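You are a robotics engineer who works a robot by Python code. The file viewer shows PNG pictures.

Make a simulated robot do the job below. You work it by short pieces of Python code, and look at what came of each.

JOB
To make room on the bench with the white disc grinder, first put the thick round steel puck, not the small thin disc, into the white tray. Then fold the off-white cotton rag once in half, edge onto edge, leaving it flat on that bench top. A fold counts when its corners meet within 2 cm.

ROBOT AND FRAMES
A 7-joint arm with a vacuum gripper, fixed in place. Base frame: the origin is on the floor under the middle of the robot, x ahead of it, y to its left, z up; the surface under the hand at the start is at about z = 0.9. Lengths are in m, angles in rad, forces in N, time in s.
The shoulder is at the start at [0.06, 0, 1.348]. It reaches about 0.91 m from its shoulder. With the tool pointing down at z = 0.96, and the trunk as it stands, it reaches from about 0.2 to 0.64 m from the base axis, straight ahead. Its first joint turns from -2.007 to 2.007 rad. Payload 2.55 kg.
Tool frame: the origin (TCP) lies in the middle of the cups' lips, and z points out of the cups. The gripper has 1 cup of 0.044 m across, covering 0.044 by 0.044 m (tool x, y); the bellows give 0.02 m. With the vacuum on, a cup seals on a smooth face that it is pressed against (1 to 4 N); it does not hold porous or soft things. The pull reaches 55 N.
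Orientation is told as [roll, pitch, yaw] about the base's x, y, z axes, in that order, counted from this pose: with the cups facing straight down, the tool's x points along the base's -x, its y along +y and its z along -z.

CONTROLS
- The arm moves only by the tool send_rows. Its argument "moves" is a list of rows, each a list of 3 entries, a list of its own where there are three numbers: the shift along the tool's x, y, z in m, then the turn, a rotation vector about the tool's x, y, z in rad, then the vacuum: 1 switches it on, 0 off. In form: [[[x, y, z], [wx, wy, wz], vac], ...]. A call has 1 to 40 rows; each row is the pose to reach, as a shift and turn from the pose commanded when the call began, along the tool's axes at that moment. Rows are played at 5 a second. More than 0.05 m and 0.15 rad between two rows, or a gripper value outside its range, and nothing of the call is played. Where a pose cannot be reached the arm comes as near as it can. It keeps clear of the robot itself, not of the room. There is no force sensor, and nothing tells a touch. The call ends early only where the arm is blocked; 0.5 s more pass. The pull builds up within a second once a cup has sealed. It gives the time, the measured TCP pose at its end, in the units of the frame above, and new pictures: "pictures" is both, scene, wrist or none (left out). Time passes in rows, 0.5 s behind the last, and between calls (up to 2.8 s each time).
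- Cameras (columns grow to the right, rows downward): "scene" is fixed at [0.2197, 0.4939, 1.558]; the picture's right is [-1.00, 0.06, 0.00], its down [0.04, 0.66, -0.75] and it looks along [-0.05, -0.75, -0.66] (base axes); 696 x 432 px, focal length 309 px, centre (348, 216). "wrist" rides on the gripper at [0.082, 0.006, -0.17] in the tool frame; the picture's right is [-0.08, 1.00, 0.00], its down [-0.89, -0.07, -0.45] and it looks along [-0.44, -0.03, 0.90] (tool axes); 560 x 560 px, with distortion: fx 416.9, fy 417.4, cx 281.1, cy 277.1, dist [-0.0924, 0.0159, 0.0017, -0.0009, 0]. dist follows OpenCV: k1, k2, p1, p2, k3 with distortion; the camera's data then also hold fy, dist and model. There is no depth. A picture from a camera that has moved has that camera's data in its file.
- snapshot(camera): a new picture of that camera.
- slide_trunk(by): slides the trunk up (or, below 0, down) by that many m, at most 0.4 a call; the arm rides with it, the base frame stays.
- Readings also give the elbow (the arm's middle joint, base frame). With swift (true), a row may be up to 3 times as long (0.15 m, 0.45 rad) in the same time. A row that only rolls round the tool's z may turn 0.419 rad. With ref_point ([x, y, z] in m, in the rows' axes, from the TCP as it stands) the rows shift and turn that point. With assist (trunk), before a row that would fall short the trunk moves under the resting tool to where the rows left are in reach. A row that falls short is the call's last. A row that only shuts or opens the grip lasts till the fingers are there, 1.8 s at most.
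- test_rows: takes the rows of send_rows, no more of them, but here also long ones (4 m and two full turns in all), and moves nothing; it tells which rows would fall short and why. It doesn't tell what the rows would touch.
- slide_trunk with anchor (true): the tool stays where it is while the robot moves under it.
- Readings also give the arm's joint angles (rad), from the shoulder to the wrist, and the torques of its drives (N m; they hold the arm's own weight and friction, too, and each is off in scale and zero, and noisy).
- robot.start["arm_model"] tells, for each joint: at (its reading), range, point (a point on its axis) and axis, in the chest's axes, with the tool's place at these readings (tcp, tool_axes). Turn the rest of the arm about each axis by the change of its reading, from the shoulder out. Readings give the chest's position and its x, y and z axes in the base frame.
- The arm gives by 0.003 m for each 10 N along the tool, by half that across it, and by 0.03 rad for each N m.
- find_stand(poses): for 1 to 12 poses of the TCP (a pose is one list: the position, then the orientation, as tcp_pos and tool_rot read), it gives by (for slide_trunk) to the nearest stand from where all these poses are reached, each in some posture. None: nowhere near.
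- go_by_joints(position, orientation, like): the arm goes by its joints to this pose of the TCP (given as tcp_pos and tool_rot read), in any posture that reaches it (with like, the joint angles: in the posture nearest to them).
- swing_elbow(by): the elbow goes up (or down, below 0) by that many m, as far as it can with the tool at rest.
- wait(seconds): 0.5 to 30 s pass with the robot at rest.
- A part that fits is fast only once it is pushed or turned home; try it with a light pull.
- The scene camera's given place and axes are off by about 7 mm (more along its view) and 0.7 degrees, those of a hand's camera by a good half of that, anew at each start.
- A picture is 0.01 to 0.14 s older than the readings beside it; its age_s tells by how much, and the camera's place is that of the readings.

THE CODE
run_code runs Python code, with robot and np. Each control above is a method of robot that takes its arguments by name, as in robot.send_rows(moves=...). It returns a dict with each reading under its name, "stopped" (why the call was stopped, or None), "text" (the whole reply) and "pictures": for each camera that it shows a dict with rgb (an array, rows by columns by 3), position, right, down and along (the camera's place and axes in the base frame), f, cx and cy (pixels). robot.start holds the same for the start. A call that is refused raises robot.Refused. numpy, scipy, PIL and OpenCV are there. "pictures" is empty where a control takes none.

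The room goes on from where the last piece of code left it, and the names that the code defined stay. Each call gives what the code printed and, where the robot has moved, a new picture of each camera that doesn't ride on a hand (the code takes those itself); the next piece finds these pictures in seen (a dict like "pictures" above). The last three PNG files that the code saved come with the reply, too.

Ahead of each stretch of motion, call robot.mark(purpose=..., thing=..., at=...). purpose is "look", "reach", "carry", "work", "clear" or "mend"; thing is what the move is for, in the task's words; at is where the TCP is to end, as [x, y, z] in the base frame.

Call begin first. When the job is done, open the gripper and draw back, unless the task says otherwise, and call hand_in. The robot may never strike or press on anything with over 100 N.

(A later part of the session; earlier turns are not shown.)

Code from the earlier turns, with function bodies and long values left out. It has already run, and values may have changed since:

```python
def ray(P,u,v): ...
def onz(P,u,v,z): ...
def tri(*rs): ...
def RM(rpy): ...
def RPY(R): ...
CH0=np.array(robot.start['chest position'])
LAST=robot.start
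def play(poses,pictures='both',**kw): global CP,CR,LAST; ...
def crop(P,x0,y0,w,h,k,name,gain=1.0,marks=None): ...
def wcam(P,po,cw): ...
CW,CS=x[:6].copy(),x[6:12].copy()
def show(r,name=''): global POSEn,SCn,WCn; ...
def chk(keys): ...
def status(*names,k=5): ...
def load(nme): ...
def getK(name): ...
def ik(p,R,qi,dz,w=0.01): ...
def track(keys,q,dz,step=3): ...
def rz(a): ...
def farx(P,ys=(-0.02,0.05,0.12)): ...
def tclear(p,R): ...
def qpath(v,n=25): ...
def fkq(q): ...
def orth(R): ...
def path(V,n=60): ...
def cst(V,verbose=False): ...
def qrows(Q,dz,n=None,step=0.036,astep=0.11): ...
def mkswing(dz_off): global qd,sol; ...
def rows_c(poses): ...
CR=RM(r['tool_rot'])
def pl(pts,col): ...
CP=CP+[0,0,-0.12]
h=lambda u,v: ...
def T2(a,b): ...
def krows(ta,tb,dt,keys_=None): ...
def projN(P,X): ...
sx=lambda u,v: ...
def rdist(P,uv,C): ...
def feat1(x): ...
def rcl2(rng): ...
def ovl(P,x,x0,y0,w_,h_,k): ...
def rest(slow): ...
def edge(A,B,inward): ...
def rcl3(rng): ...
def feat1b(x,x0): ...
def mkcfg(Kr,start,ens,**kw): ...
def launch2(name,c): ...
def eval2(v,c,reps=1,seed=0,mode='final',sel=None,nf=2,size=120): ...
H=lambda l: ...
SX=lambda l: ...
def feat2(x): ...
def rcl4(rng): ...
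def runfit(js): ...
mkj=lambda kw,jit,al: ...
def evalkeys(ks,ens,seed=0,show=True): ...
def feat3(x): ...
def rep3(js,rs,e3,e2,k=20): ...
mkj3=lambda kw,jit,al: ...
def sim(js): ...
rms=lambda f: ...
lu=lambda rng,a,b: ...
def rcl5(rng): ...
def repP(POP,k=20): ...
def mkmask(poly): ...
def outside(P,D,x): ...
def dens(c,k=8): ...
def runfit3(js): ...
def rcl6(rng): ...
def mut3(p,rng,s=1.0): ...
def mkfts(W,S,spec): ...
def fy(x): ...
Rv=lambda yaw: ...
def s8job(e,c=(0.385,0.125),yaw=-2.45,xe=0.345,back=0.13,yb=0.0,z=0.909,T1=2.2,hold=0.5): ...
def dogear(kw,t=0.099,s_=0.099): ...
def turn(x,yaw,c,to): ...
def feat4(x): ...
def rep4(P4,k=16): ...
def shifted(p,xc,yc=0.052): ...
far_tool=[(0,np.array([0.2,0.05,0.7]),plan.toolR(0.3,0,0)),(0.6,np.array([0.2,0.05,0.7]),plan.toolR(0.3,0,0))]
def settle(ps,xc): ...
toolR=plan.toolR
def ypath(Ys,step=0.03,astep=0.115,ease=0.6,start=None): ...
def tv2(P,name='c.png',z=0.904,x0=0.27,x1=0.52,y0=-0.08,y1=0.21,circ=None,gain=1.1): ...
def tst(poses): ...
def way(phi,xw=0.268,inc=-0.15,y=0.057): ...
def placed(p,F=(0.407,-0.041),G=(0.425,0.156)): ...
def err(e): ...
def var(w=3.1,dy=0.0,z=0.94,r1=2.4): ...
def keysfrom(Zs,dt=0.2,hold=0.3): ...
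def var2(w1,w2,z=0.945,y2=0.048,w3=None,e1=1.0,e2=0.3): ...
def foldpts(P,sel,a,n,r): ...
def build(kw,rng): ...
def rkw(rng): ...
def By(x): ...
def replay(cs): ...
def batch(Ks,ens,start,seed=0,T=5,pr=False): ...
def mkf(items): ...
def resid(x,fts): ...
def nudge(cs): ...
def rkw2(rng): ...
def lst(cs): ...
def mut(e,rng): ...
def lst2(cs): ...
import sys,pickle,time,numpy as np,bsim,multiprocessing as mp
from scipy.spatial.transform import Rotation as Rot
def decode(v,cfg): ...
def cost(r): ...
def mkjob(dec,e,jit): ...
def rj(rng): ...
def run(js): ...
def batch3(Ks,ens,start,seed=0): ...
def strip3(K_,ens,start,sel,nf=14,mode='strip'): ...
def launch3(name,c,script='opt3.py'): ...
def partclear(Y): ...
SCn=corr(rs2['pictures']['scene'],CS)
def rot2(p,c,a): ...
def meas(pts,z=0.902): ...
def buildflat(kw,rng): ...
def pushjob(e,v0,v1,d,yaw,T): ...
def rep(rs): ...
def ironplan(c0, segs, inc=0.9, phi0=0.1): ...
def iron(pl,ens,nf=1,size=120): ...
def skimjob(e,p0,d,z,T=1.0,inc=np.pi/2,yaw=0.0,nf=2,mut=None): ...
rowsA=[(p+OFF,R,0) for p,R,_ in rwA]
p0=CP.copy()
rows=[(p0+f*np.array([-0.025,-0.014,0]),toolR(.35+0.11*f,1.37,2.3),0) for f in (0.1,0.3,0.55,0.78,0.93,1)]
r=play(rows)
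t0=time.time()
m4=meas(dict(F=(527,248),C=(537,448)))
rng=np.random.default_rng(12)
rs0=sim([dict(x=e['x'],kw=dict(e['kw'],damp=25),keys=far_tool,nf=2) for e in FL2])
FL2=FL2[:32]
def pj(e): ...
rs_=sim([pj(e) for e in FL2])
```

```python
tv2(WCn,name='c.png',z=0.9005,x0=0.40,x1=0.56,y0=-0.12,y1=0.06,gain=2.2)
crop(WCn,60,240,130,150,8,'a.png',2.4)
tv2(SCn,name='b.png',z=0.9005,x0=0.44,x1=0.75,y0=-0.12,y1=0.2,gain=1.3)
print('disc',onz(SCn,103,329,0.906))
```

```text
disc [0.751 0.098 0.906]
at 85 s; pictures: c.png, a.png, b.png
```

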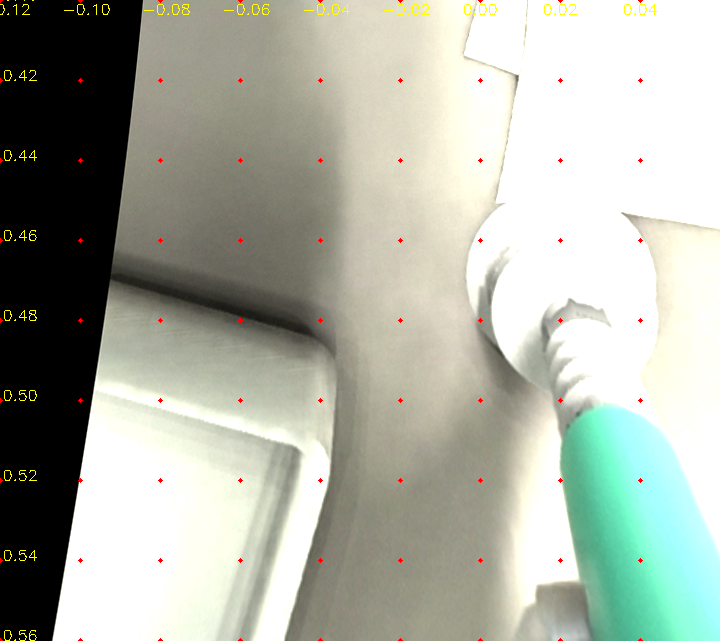

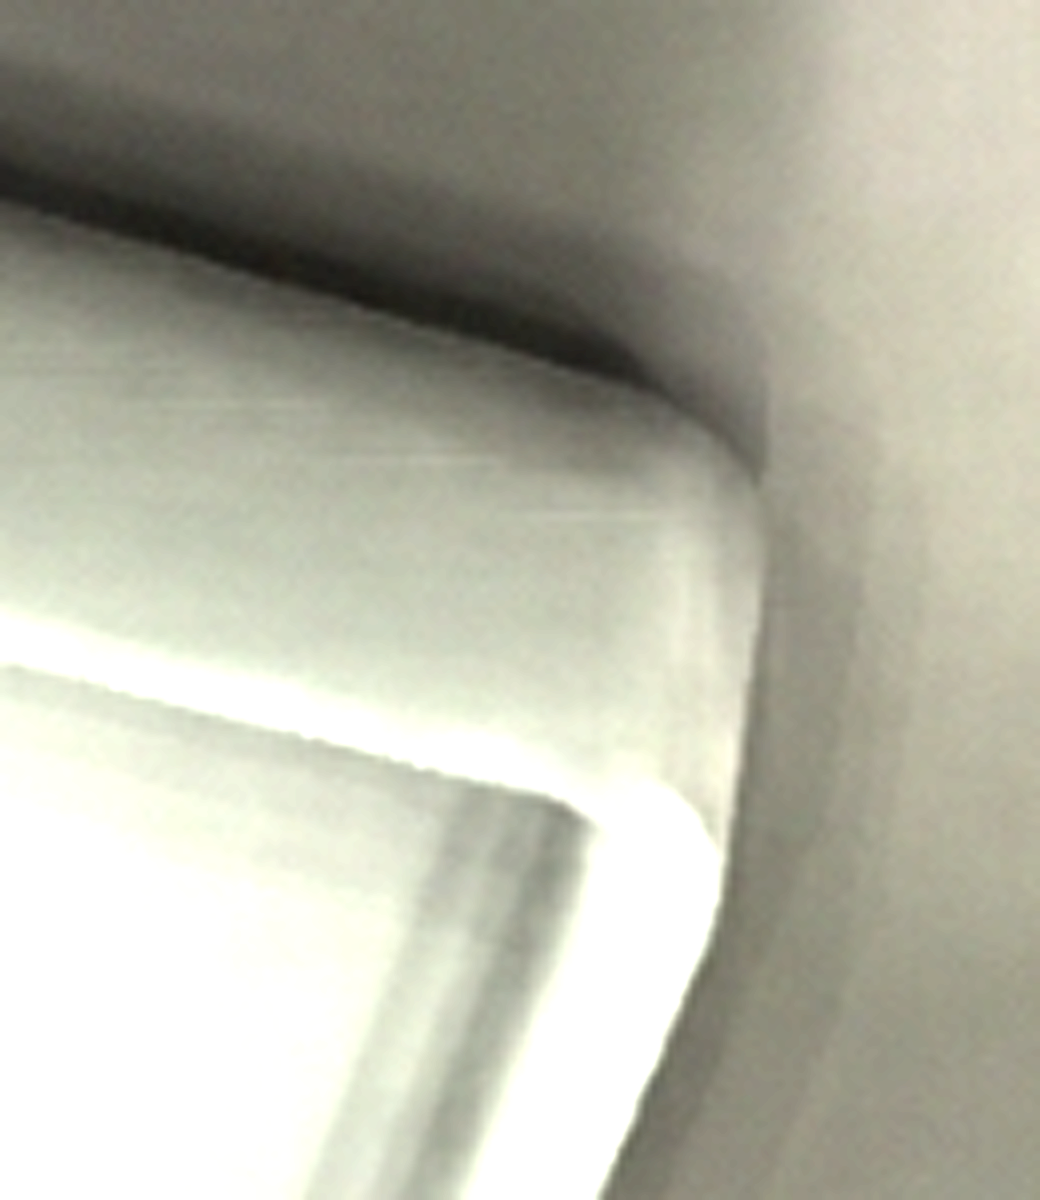

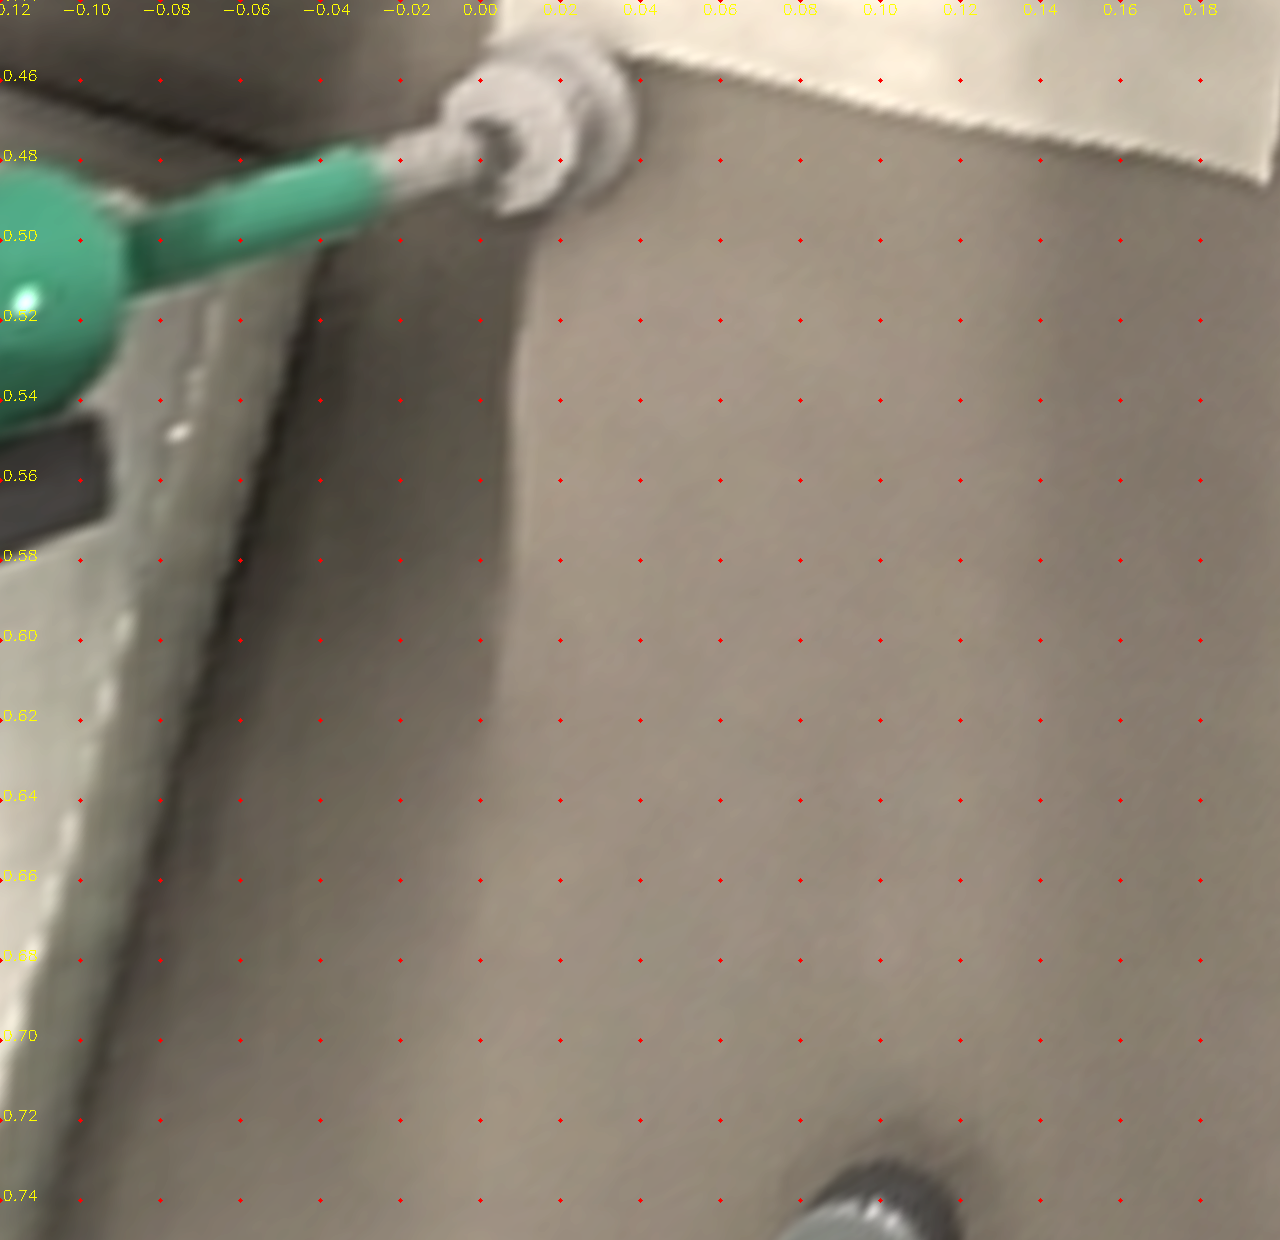

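```python
OFF=np.array([-0.002,-0.001,0.0])
P0=np.array([0.405,0.075]); P1=np.array([0.492,0.031]); lip=np.array([0.001,0.004])
Y0=[0.4695,0.022,0.895,.46,1.37,2.3]
YsA=[Y0,[0.471,0.023,0.911,.44,1.37,2.36],[0.44,0.05,0.925,.3,1.37,2.65],[P0[0]+lip[0]+.002,P0[1]+lip[1]-.002,0.915,.15,1.37,2.9],[*(P0+lip),0.895,.15,1.37,2.9]]
rwA,Z=ypath(YsA,step=0.018,astep=0.12,ease=0.4)
YsB=[YsA[-1],[*(P1+lip),0.895,.15,1.37,2.9-1.047]]
rwB,ZB=ypath(YsB,step=0.016,astep=0.115,ease=0.6)
q=np.array(LAST['joint angles']); dz=LAST['chest position'][2]-CH0[2]
for p,R,_ in rwA+rwB: q,e=ik(p,R,q,dz); print(q.round(2),round(e,4))
print(len(rwA),len(rwB),tst(rwA+rwB))
for ph,inc in [(-1.0,1.45),(-0.7,1.37),(-1.6,1.5)]:
    YsC=[YsB[-1],[0.49,0.033,0.915,.1,1.37,1.9],[0.415,-0.01,0.92,ph,inc,2.6+ph],[0.409,-0.012,0.893,ph,inc,2.6+ph],[0.43,-0.036,0.893,ph,inc,2.6+ph]]
    rwC,_=ypath(YsC,step=0.02,astep=0.12,ease=0.4); print(ph,inc,len(rwC),tst((rwA+rwB)[1::2]+rwC)[:260])
```

```text
[ 0.07  0.59 -0.04  2.07 -2.73 -0.48  2.4 ] 0.0
[ 0.06  0.57 -0.05  2.07 -2.75 -0.51  2.34] 0.0
[ 0.05  0.55 -0.05  2.09 -2.75 -0.52  2.25] 0.0
[ 0.03  0.52 -0.05  2.12 -2.75 -0.52  2.16] 0.0
[ 0.01  0.49 -0.04  2.15 -2.74 -0.51  2.05] 0.0
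[-0.01  0.48 -0.03  2.17 -2.73 -0.5   1.94] 0.0
[-0.03  0.46 -0.02  2.19 -2.72 -0.49  1.83] 0.0
[-0.05  0.45 -0.01  2.21 -2.71 -0.48  1.72] 0.0
[-0.07  0.45  0.    2.23 -2.69 -0.46  1.63] 0.0
[-0.07  0.46  0.02  2.23 -2.66 -0.43  1.6 ] 0.0
[-0.08  0.49  0.03  2.22 -2.63 -0.41  1.56] 0.0
[-0.07  0.5   0.03  2.21 -2.64 -0.41  1.61] 0.0
[-0.06  0.51  0.02  2.19 -2.65 -0.42  1.69] 0.0
[-0.05  0.53  0.01  2.17 -2.66 -0.44  1.78] 0.0
[-0.04  0.55 -0.    2.14 -2.68 -0.46  1.88] 0.0
[-0.02  0.57 -0.01  2.12 -2.7  -0.47  2.  ] 0.0
[-0.01  0.59 -0.02  2.09 -2.71 -0.49  2.11] 0.0
[ 0.    0.62 -0.04  2.05 -2.73 -0.51  2.23] 0.0
[ 0.01  0.64 -0.05  2.02 -2.74 -0.53  2.35] 0.0
[ 0.02  0.66 -0.05  1.99 -2.75 -0.55  2.45] 0.0
[ 0.03  0.68 -0.06  1.97 -2.76 -0.57  2.54] 0.0
[ 0.04  0.69 -0.07  1.95 -2.77 -0.58  2.61] 0.0
[ 0.04  0.7  -0.07  1.93 -2.78 -0.59  2.66] 0.0
11 12 every row is in reach
-1.0 1.45 14 would fall short: row 17, 18, 19, 20, 21, 22, 23, 24, 25 (row 17: joint 3, 5 at its end (1 is at the shoulder); short by 0.005 m and 0.07 rad; another posture of the arm reaches the last pose; with assist the robot looks for a place from which the rows are in 
-0.7 1.37 13 would fall short: row 18, 19, 20, 21, 22, 23, 24 (row 18: joint 5 at its end (1 is at the shoulder); short by 0.011 m and 0.105 rad; another posture of the arm reaches the last pose; with assist the robot looks for a place from which the rows are in reach)
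-1.6 1.5 14 would fall short: row 16, 17, 18, 19, 20, 21, 22, 23, 24, 25 (row 16: joint 3, 5 at its end (1 is at the shoulder); short by 0.005 m and 0.07 rad; another posture of the arm reaches the last pose; with assist the robot looks for a place from which the rows are
at 85 s; pictures: scene
```

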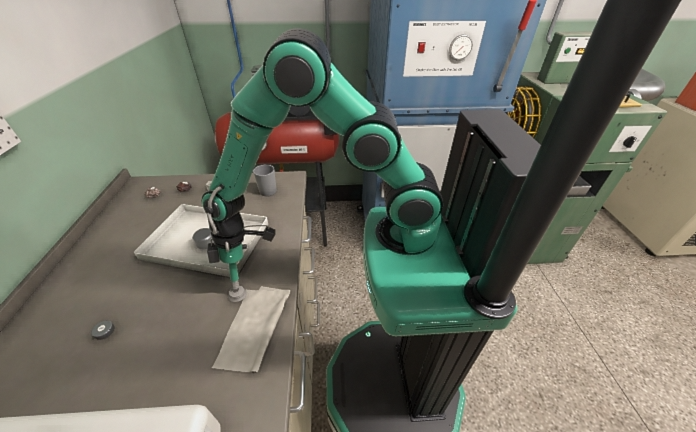

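```python
for ph,inc in [(-0.2,1.37),(-0.3,1.35),(-0.45,1.33),(-0.3,1.40)]:
    YsC=[YsB[-1],[0.49,0.033,0.915,.1,1.37,1.9],[0.415,-0.01,0.92,ph,inc,2.6+ph],[0.409,-0.012,0.893,ph,inc,2.6+ph],[0.43,-0.036,0.893,ph,inc,2.6+ph]]
    rwC,_=ypath(YsC,step=0.02,astep=0.12,ease=0.4); q2=q.copy(); mx=0
    for p,R,_ in rwC: q2,e=ik(p,R,q2,dz); mx=max(mx,abs(q2[4]))
    print(ph,inc,len(rwC),round(mx,2),q2.round(2),tst((rwA+rwB)[1::2]+rwC)[:160])
```

```text
-0.2 1.37 13 2.82 [ 0.23  0.62 -0.03  2.05 -2.82 -0.61  1.61] every row is in reach
-0.3 1.35 13 2.83 [ 0.23  0.64 -0.04  2.02 -2.83 -0.65  1.61] every row is in reach
-0.45 1.33 13 2.85 [ 0.23  0.67 -0.05  1.98 -2.85 -0.71  1.64] every row is in reach
-0.3 1.4 13 2.86 [ 0.21  0.71 -0.22  2.15 -2.86 -0.6   1.66] would fall short: row 20, 24 (row 20: joint 5 at its end (1 is at the shoulder); short by 0.014 m and 0.052 rad; another posture of the arm reaches the last pos
at 85 s; pictures: scene
```

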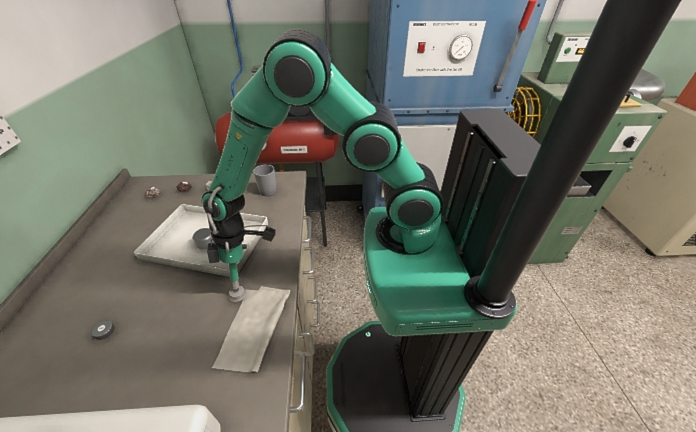

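```python
robot.mark(purpose='reach',thing='middle of the cotton rag',at=[0.406,0.079,0.895])
r=play([(p+OFF,R,0) for p,R,_ in rwA],pictures='wrist')
if r['stopped'] is None:
    robot.mark(purpose='carry',thing='cotton rag (free edge up to the tray as a stop)',at=[0.493,0.035,0.895])
    r=play([(p+OFF,R,0) for p,R,_ in rwB]); show(r); tv2(WCn,z=0.902,x0=0.37,x1=0.66,y0=-0.1,y1=0.17)
```

```text
stopped None [] t 87.1 tcp [0.4064, 0.08, 0.8962] cmd [0.404 0.078 0.895] rot [0.046, -0.191, 1.174] cmd [ 0.049 -0.195  1.174]
 q [-0.077, 0.469, 0.052, 2.215, -2.635, -0.405, 1.573] tau [-0.28, -11.21, -5.89, -2.64, 0.16, 0.07, -0.17] chest [0.0002, 0.0019, 1.1823]
stopped None [] t 89.9 tcp [0.4944, 0.0342, 0.8973] cmd [0.491 0.034 0.895] rot [0.187, -0.058, 0.128] cmd [ 0.193 -0.056  0.127]
 q [0.044, 0.681, -0.042, 1.922, -2.784, -0.586, 2.665] tau [-0.34, -13.61, -7.52, -3.68, 0.23, 0.14, -0.13] chest [0.0002, 0.0016, 1.1822]
at 90 s; pictures: scene, a.png, b.png, c.png
```

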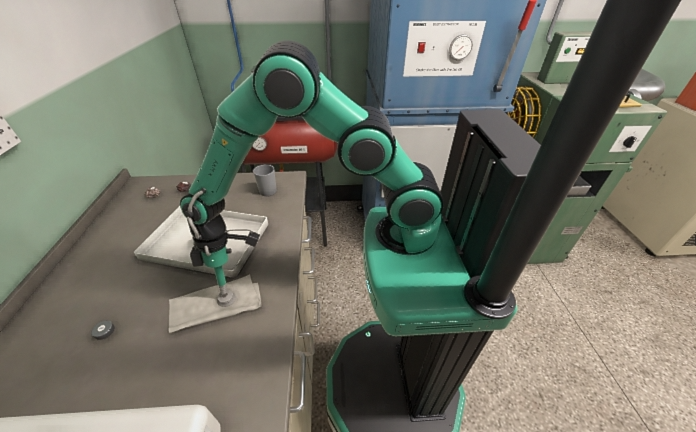

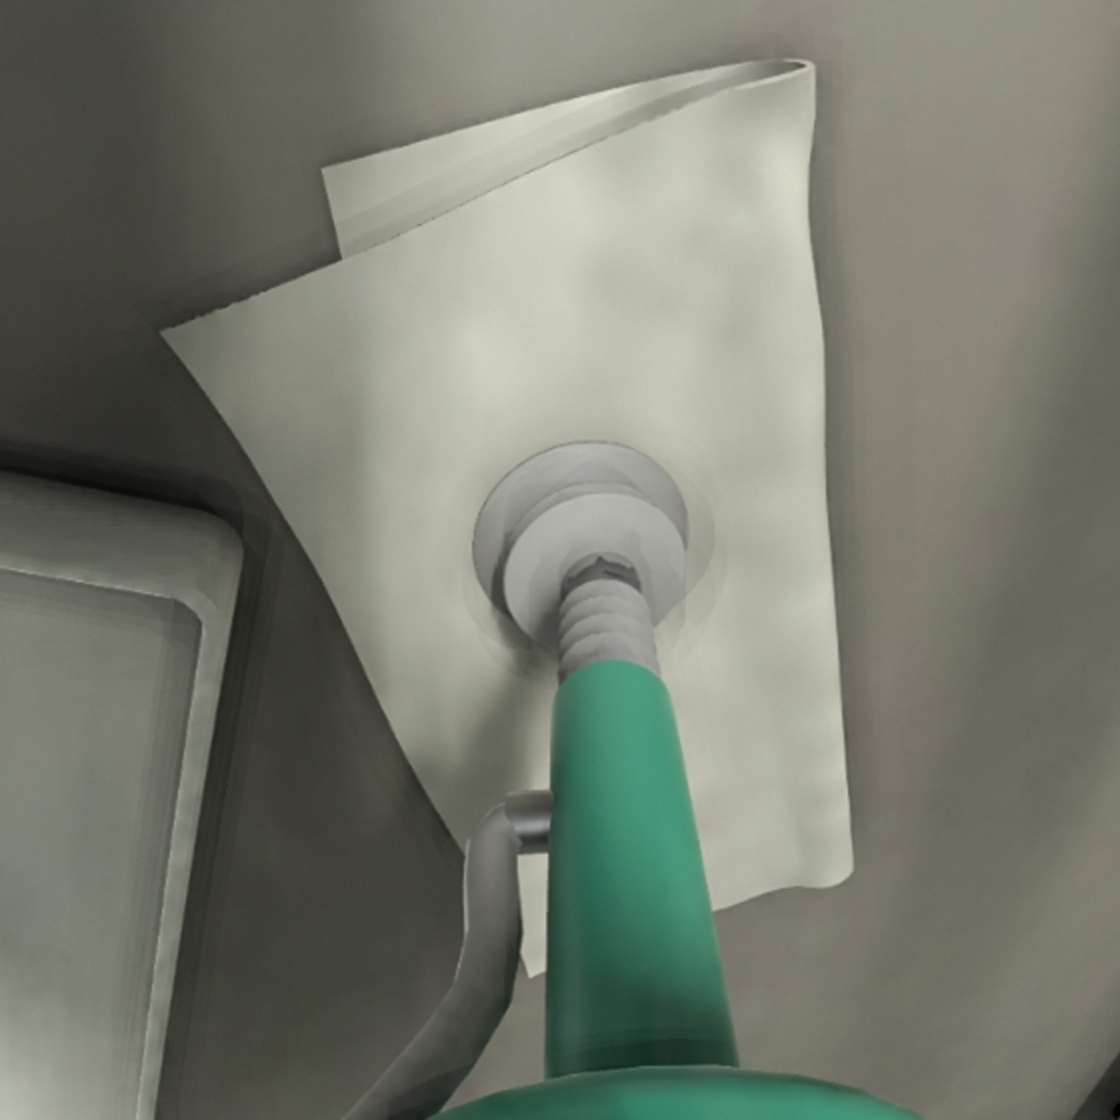

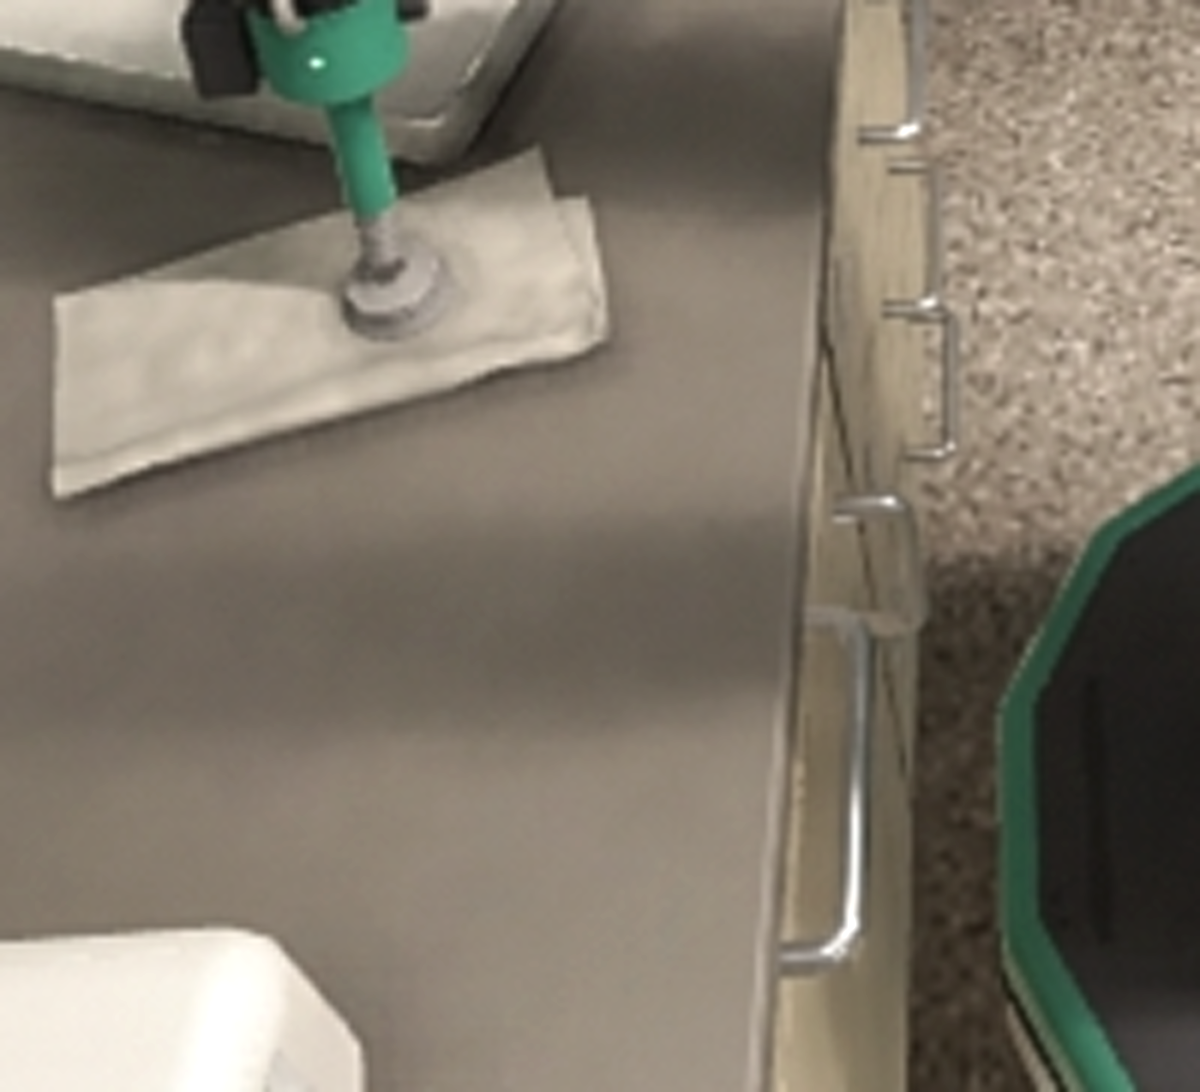

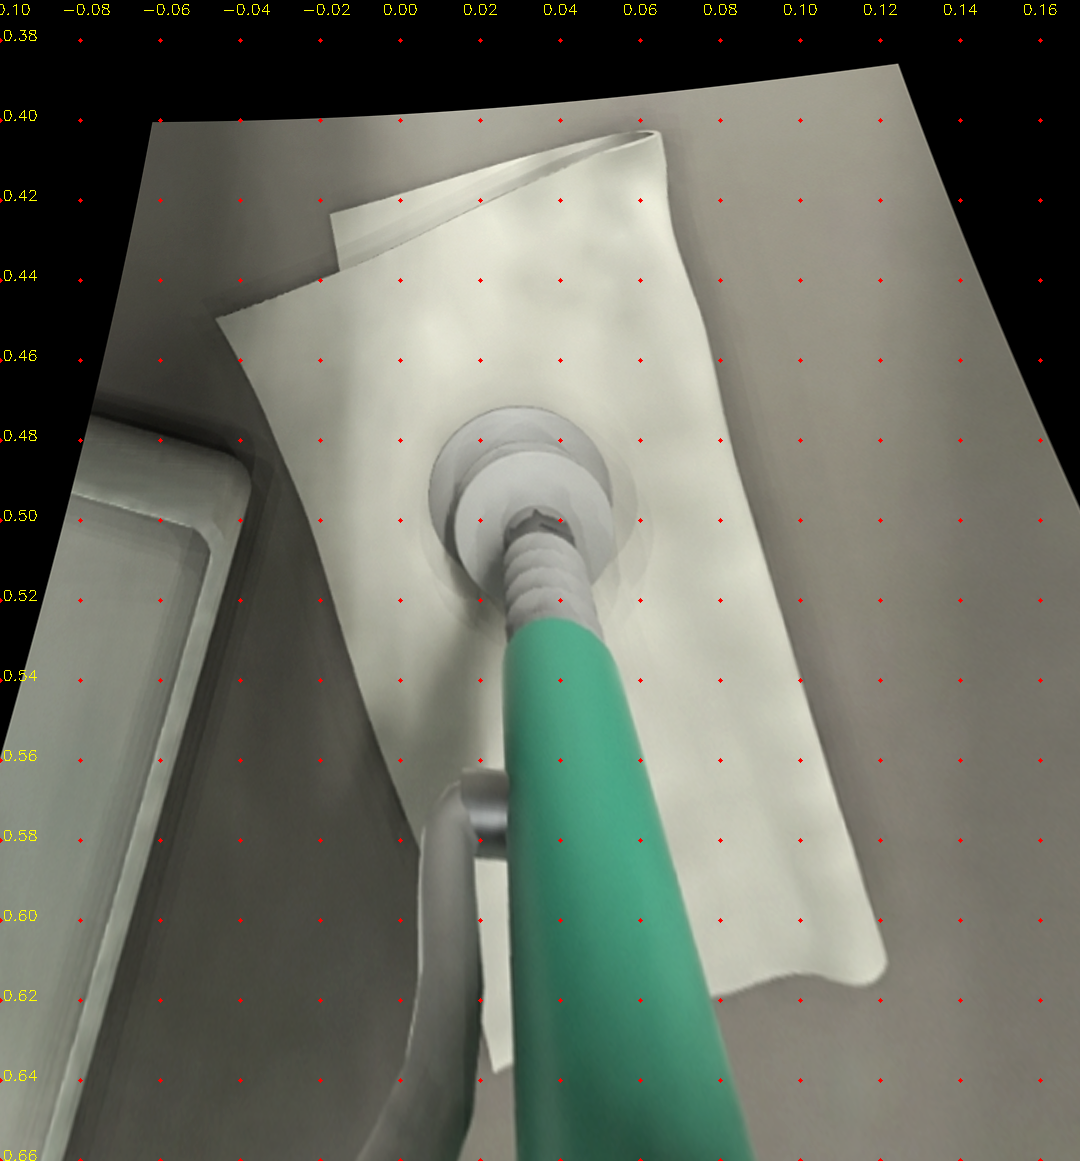

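```python
m5=meas(dict(F=(322,168),C=(160,331),T=(529,977),A=(810,62))); print(np.linalg.norm(m5['C']-m5['F']))
OFF=np.array([-0.0025,-0.001,0.0])
ph,inc=-0.2,1.345
hov=np.array([0.4035,-0.0075])
YsC=[[0.4935,0.035,0.895,.15,1.37,1.853],[0.4925,0.036,0.912,.12,1.37,1.88],[0.45,0.015,0.926,-.05,1.36,2.1],[hov[0]+.004,hov[1]+.001,0.92,ph,inc,2.3],[*hov,0.912,ph,inc,2.32]]
rwC,Z=ypath(YsC,step=0.018,astep=0.12,ease=0.4); rows=[(p+OFF,R,0) for p,R,_ in rwC]; t_=tst(rows); print(len(rows),t_)
if t_.startswith('every'):
    robot.mark(purpose='reach',thing='bare corner of the lower layer of the cotton rag',at=[0.4035,-0.0075,0.892])
    r=play(rows); show(r); tv2(WCn,z=0.902,x0=0.35,x1=0.60,y0=-0.1,y1=0.15,circ=POSEn[0][:2])
```

```text
F [ 0.423 -0.018]
C [ 0.45  -0.046]
T [0.638 0.023]
A [0.403 0.064]
0.03870140047767018
9 every row is in reach
stopped None [] t 92.2 tcp [0.4034, -0.0062, 0.9131] cmd [ 0.401 -0.009  0.912] rot [0.166, -0.152, 0.936] cmd [ 0.167 -0.153  0.936]
 q [0.187, 0.478, 0.031, 2.142, -2.77, -0.607, 1.688] tau [-0.67, -11.68, -7.03, -3.85, 0.1, -0.23, -0.03] chest [-0.0, 0.0014, 1.1822]
at 92 s; pictures: scene, a.png, b.png, c.png
```

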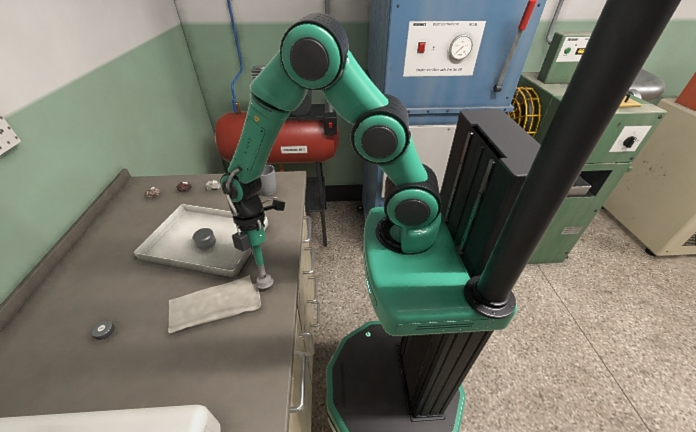

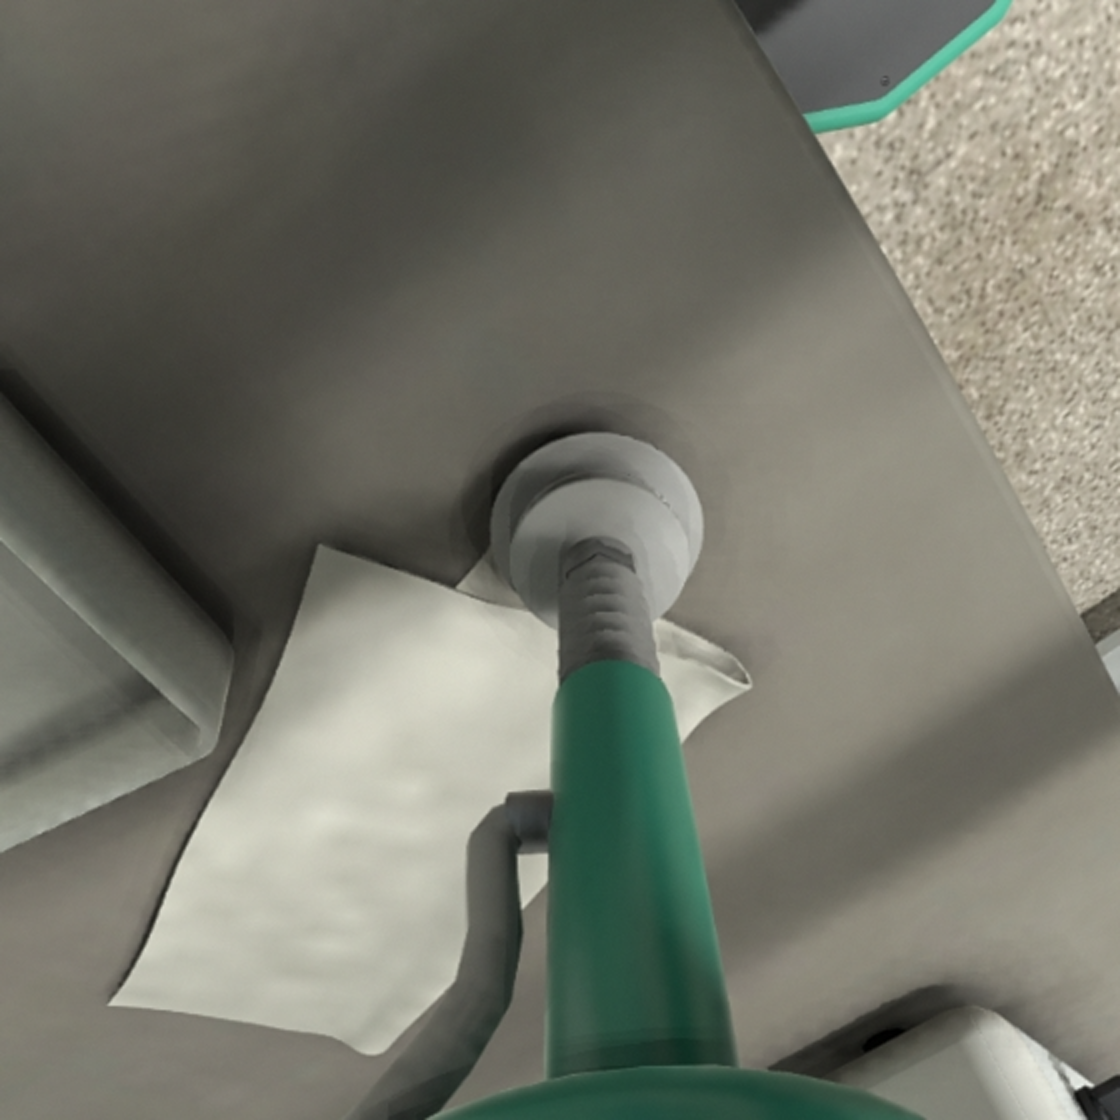

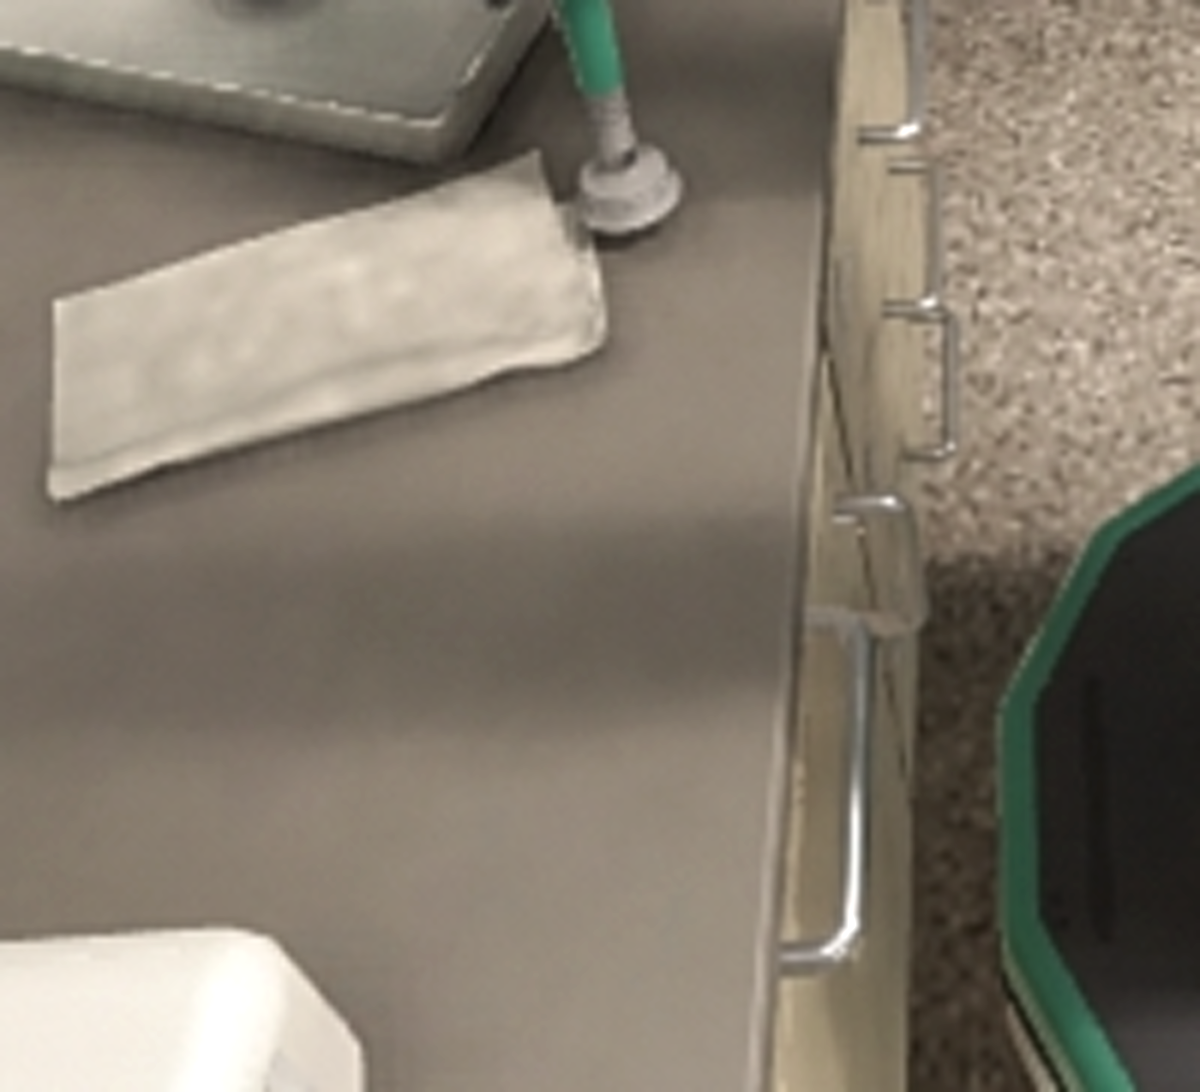

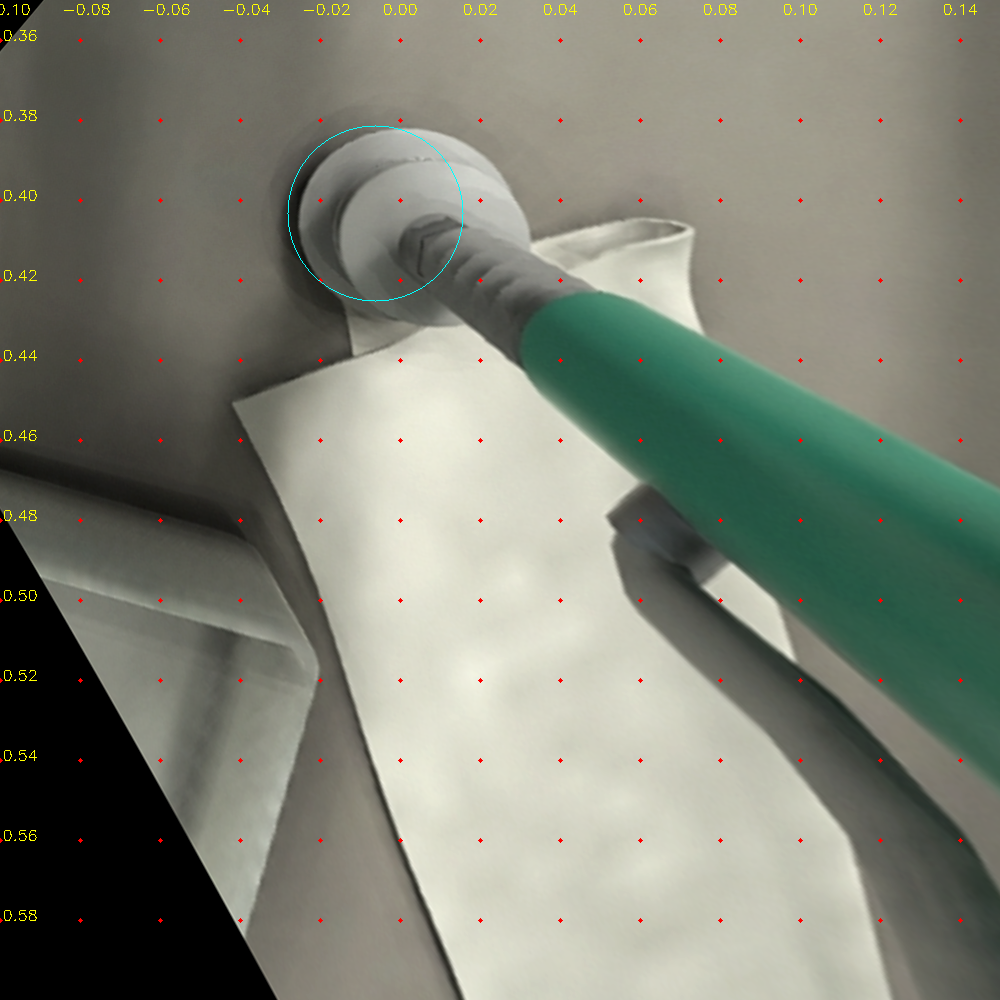

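```python
p0=CP+np.array([0.001,0.0035,0]); pz=p0.copy(); pz[2]=0.892; R0=CR.copy()
dirp=np.array([0.657,-0.758,0]); Rz=lambda a:Rot.from_rotvec([0,0,a]).as_matrix()
rows=[(np.r_[p0[:2],0.904],R0,0),(np.r_[p0[:2],0.895],R0,0),(pz,R0,0)]
rowsP=[(pz+dirp*d,toolR(ph,inc,2.32+y),0) for d,y in [(0.002,0.005),(0.008,0.02),(0.015,0.045),(0.022,0.08),(0.027,0.105),(0.029,0.115)]]
t_=tst(rows+rowsP); print(t_)
if t_.startswith('every'):
    r=play(rows,pictures='wrist'); Wpre=wcam(r['pictures']['wrist'],(np.array(r['tcp_pos']),RM(r['tool_rot'])),CW)
    robot.mark(purpose='work',thing='lower layer of the cotton rag (draw it under the top layer)',at=[0.4235,-0.026,0.892])
    r=play(rowsP); show(r); tv2(WCn,z=0.902,x0=0.35,x1=0.60,y0=-0.1,y1=0.15)
```

```text
every row is in reach
stopped None [] t 93.2 tcp [0.4043, -0.0002, 0.8926] cmd [ 0.402 -0.005  0.892] rot [0.165, -0.15, 0.936] cmd [ 0.056 -0.108 -0.016]
 q [0.171, 0.525, 0.056, 2.122, -2.74, -0.555, 1.669] tau [0.54, -11.43, -6.47, -3.43, 0.02, 0.34, -0.16] chest [-0.0003, 0.0019, 1.1823]
stopped None [] t 94.8 tcp [0.4221, -0.0262, 0.8925] cmd [ 0.421 -0.027  0.892] rot [0.141, -0.169, 1.055] cmd [ 0.061 -0.133  0.095]
 q [0.225, 0.571, 0.042, 2.042, -2.782, -0.607, 1.541] tau [-0.44, -11.57, -7.26, -3.92, 0.12, 0.13, -0.06] chest [-0.0003, 0.0014, 1.1822]
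at 95 s; pictures: scene, a.png, b.png, c.png
```

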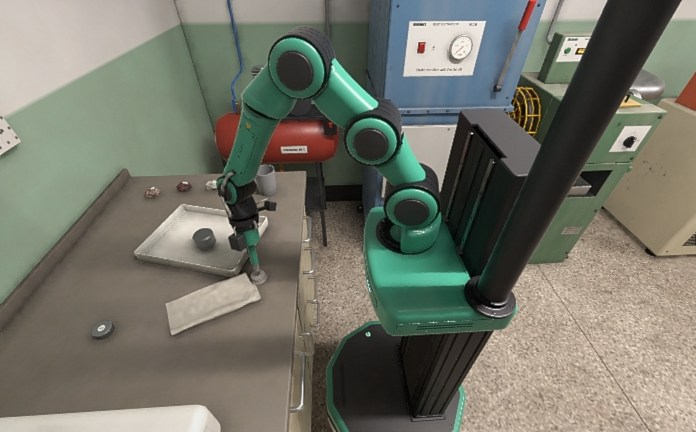

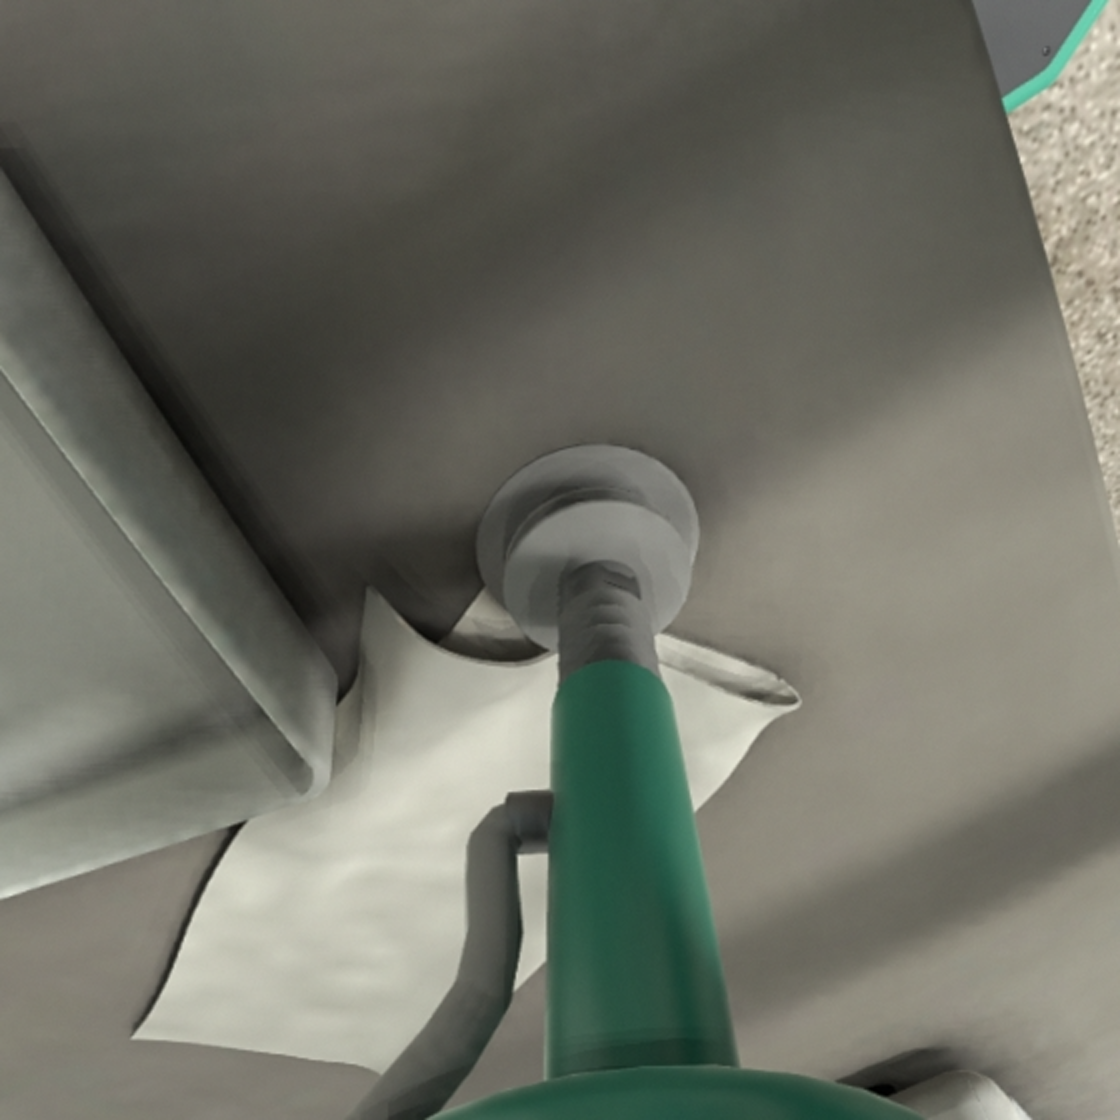

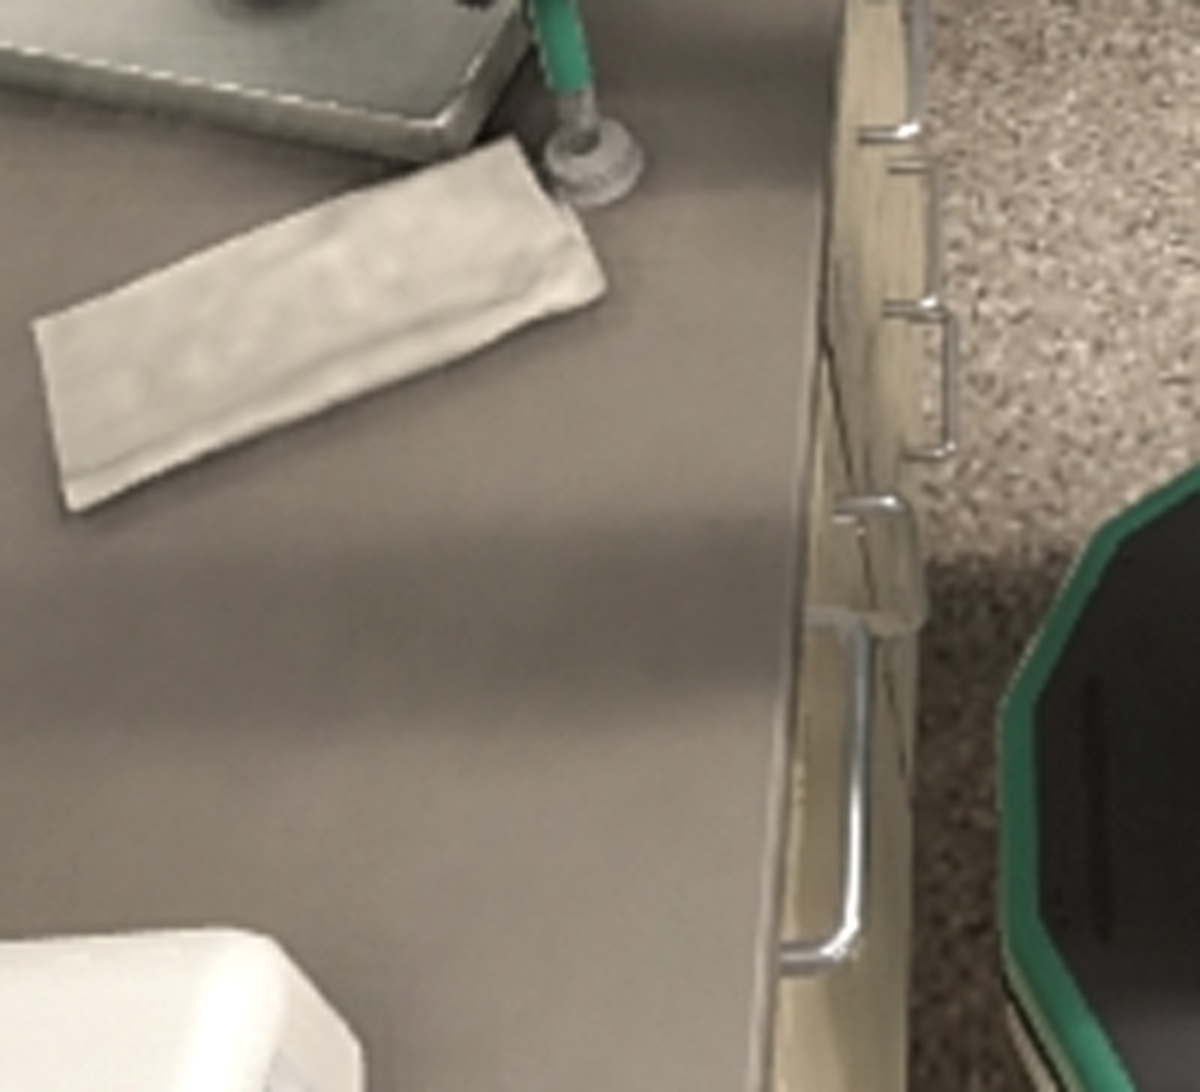

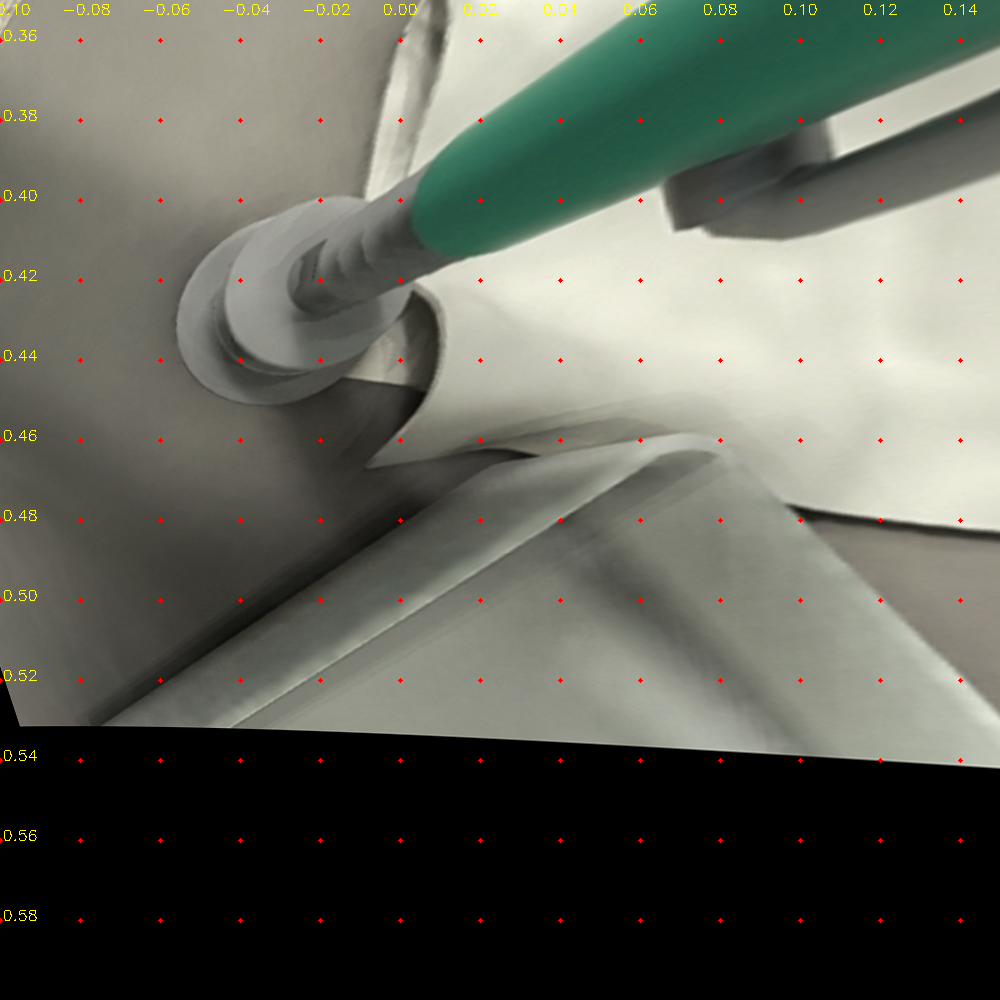

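```python
R0=np.diag([-1.,1,-1]); print(RPY(CR))
show(r); tv2(WCn,z=0.902,x0=0.37,x1=0.60,y0=-0.1,y1=0.15)
crop(WCn,150,270,270,170,5,'a.png',1.5); crop(SCn,215,255,60,60,18,'b.png',1.2)
print('C',tri(ray(WCn,*h(367,586)),ray(SCn,*sx(511,135))))
print('T',tri(ray(WCn,*h(132,1037)),ray(SCn,*sx(33,322))))
print('A',tri(ray(WCn,*h(801,703)),ray(SCn,*sx(607,288))))
```

```text
[ 0.148 -0.171  1.051]
C (array([ 0.463, -0.052,  0.902]), [np.float64(0.0), np.float64(0.0)])
T (array([0.638, 0.036, 0.903]), [np.float64(0.0008), np.float64(0.0008)])
A (array([0.406, 0.036, 0.908]), [np.float64(0.0003), np.float64(0.0003)])
at 95 s; pictures: c.png, a.png, b.png
```

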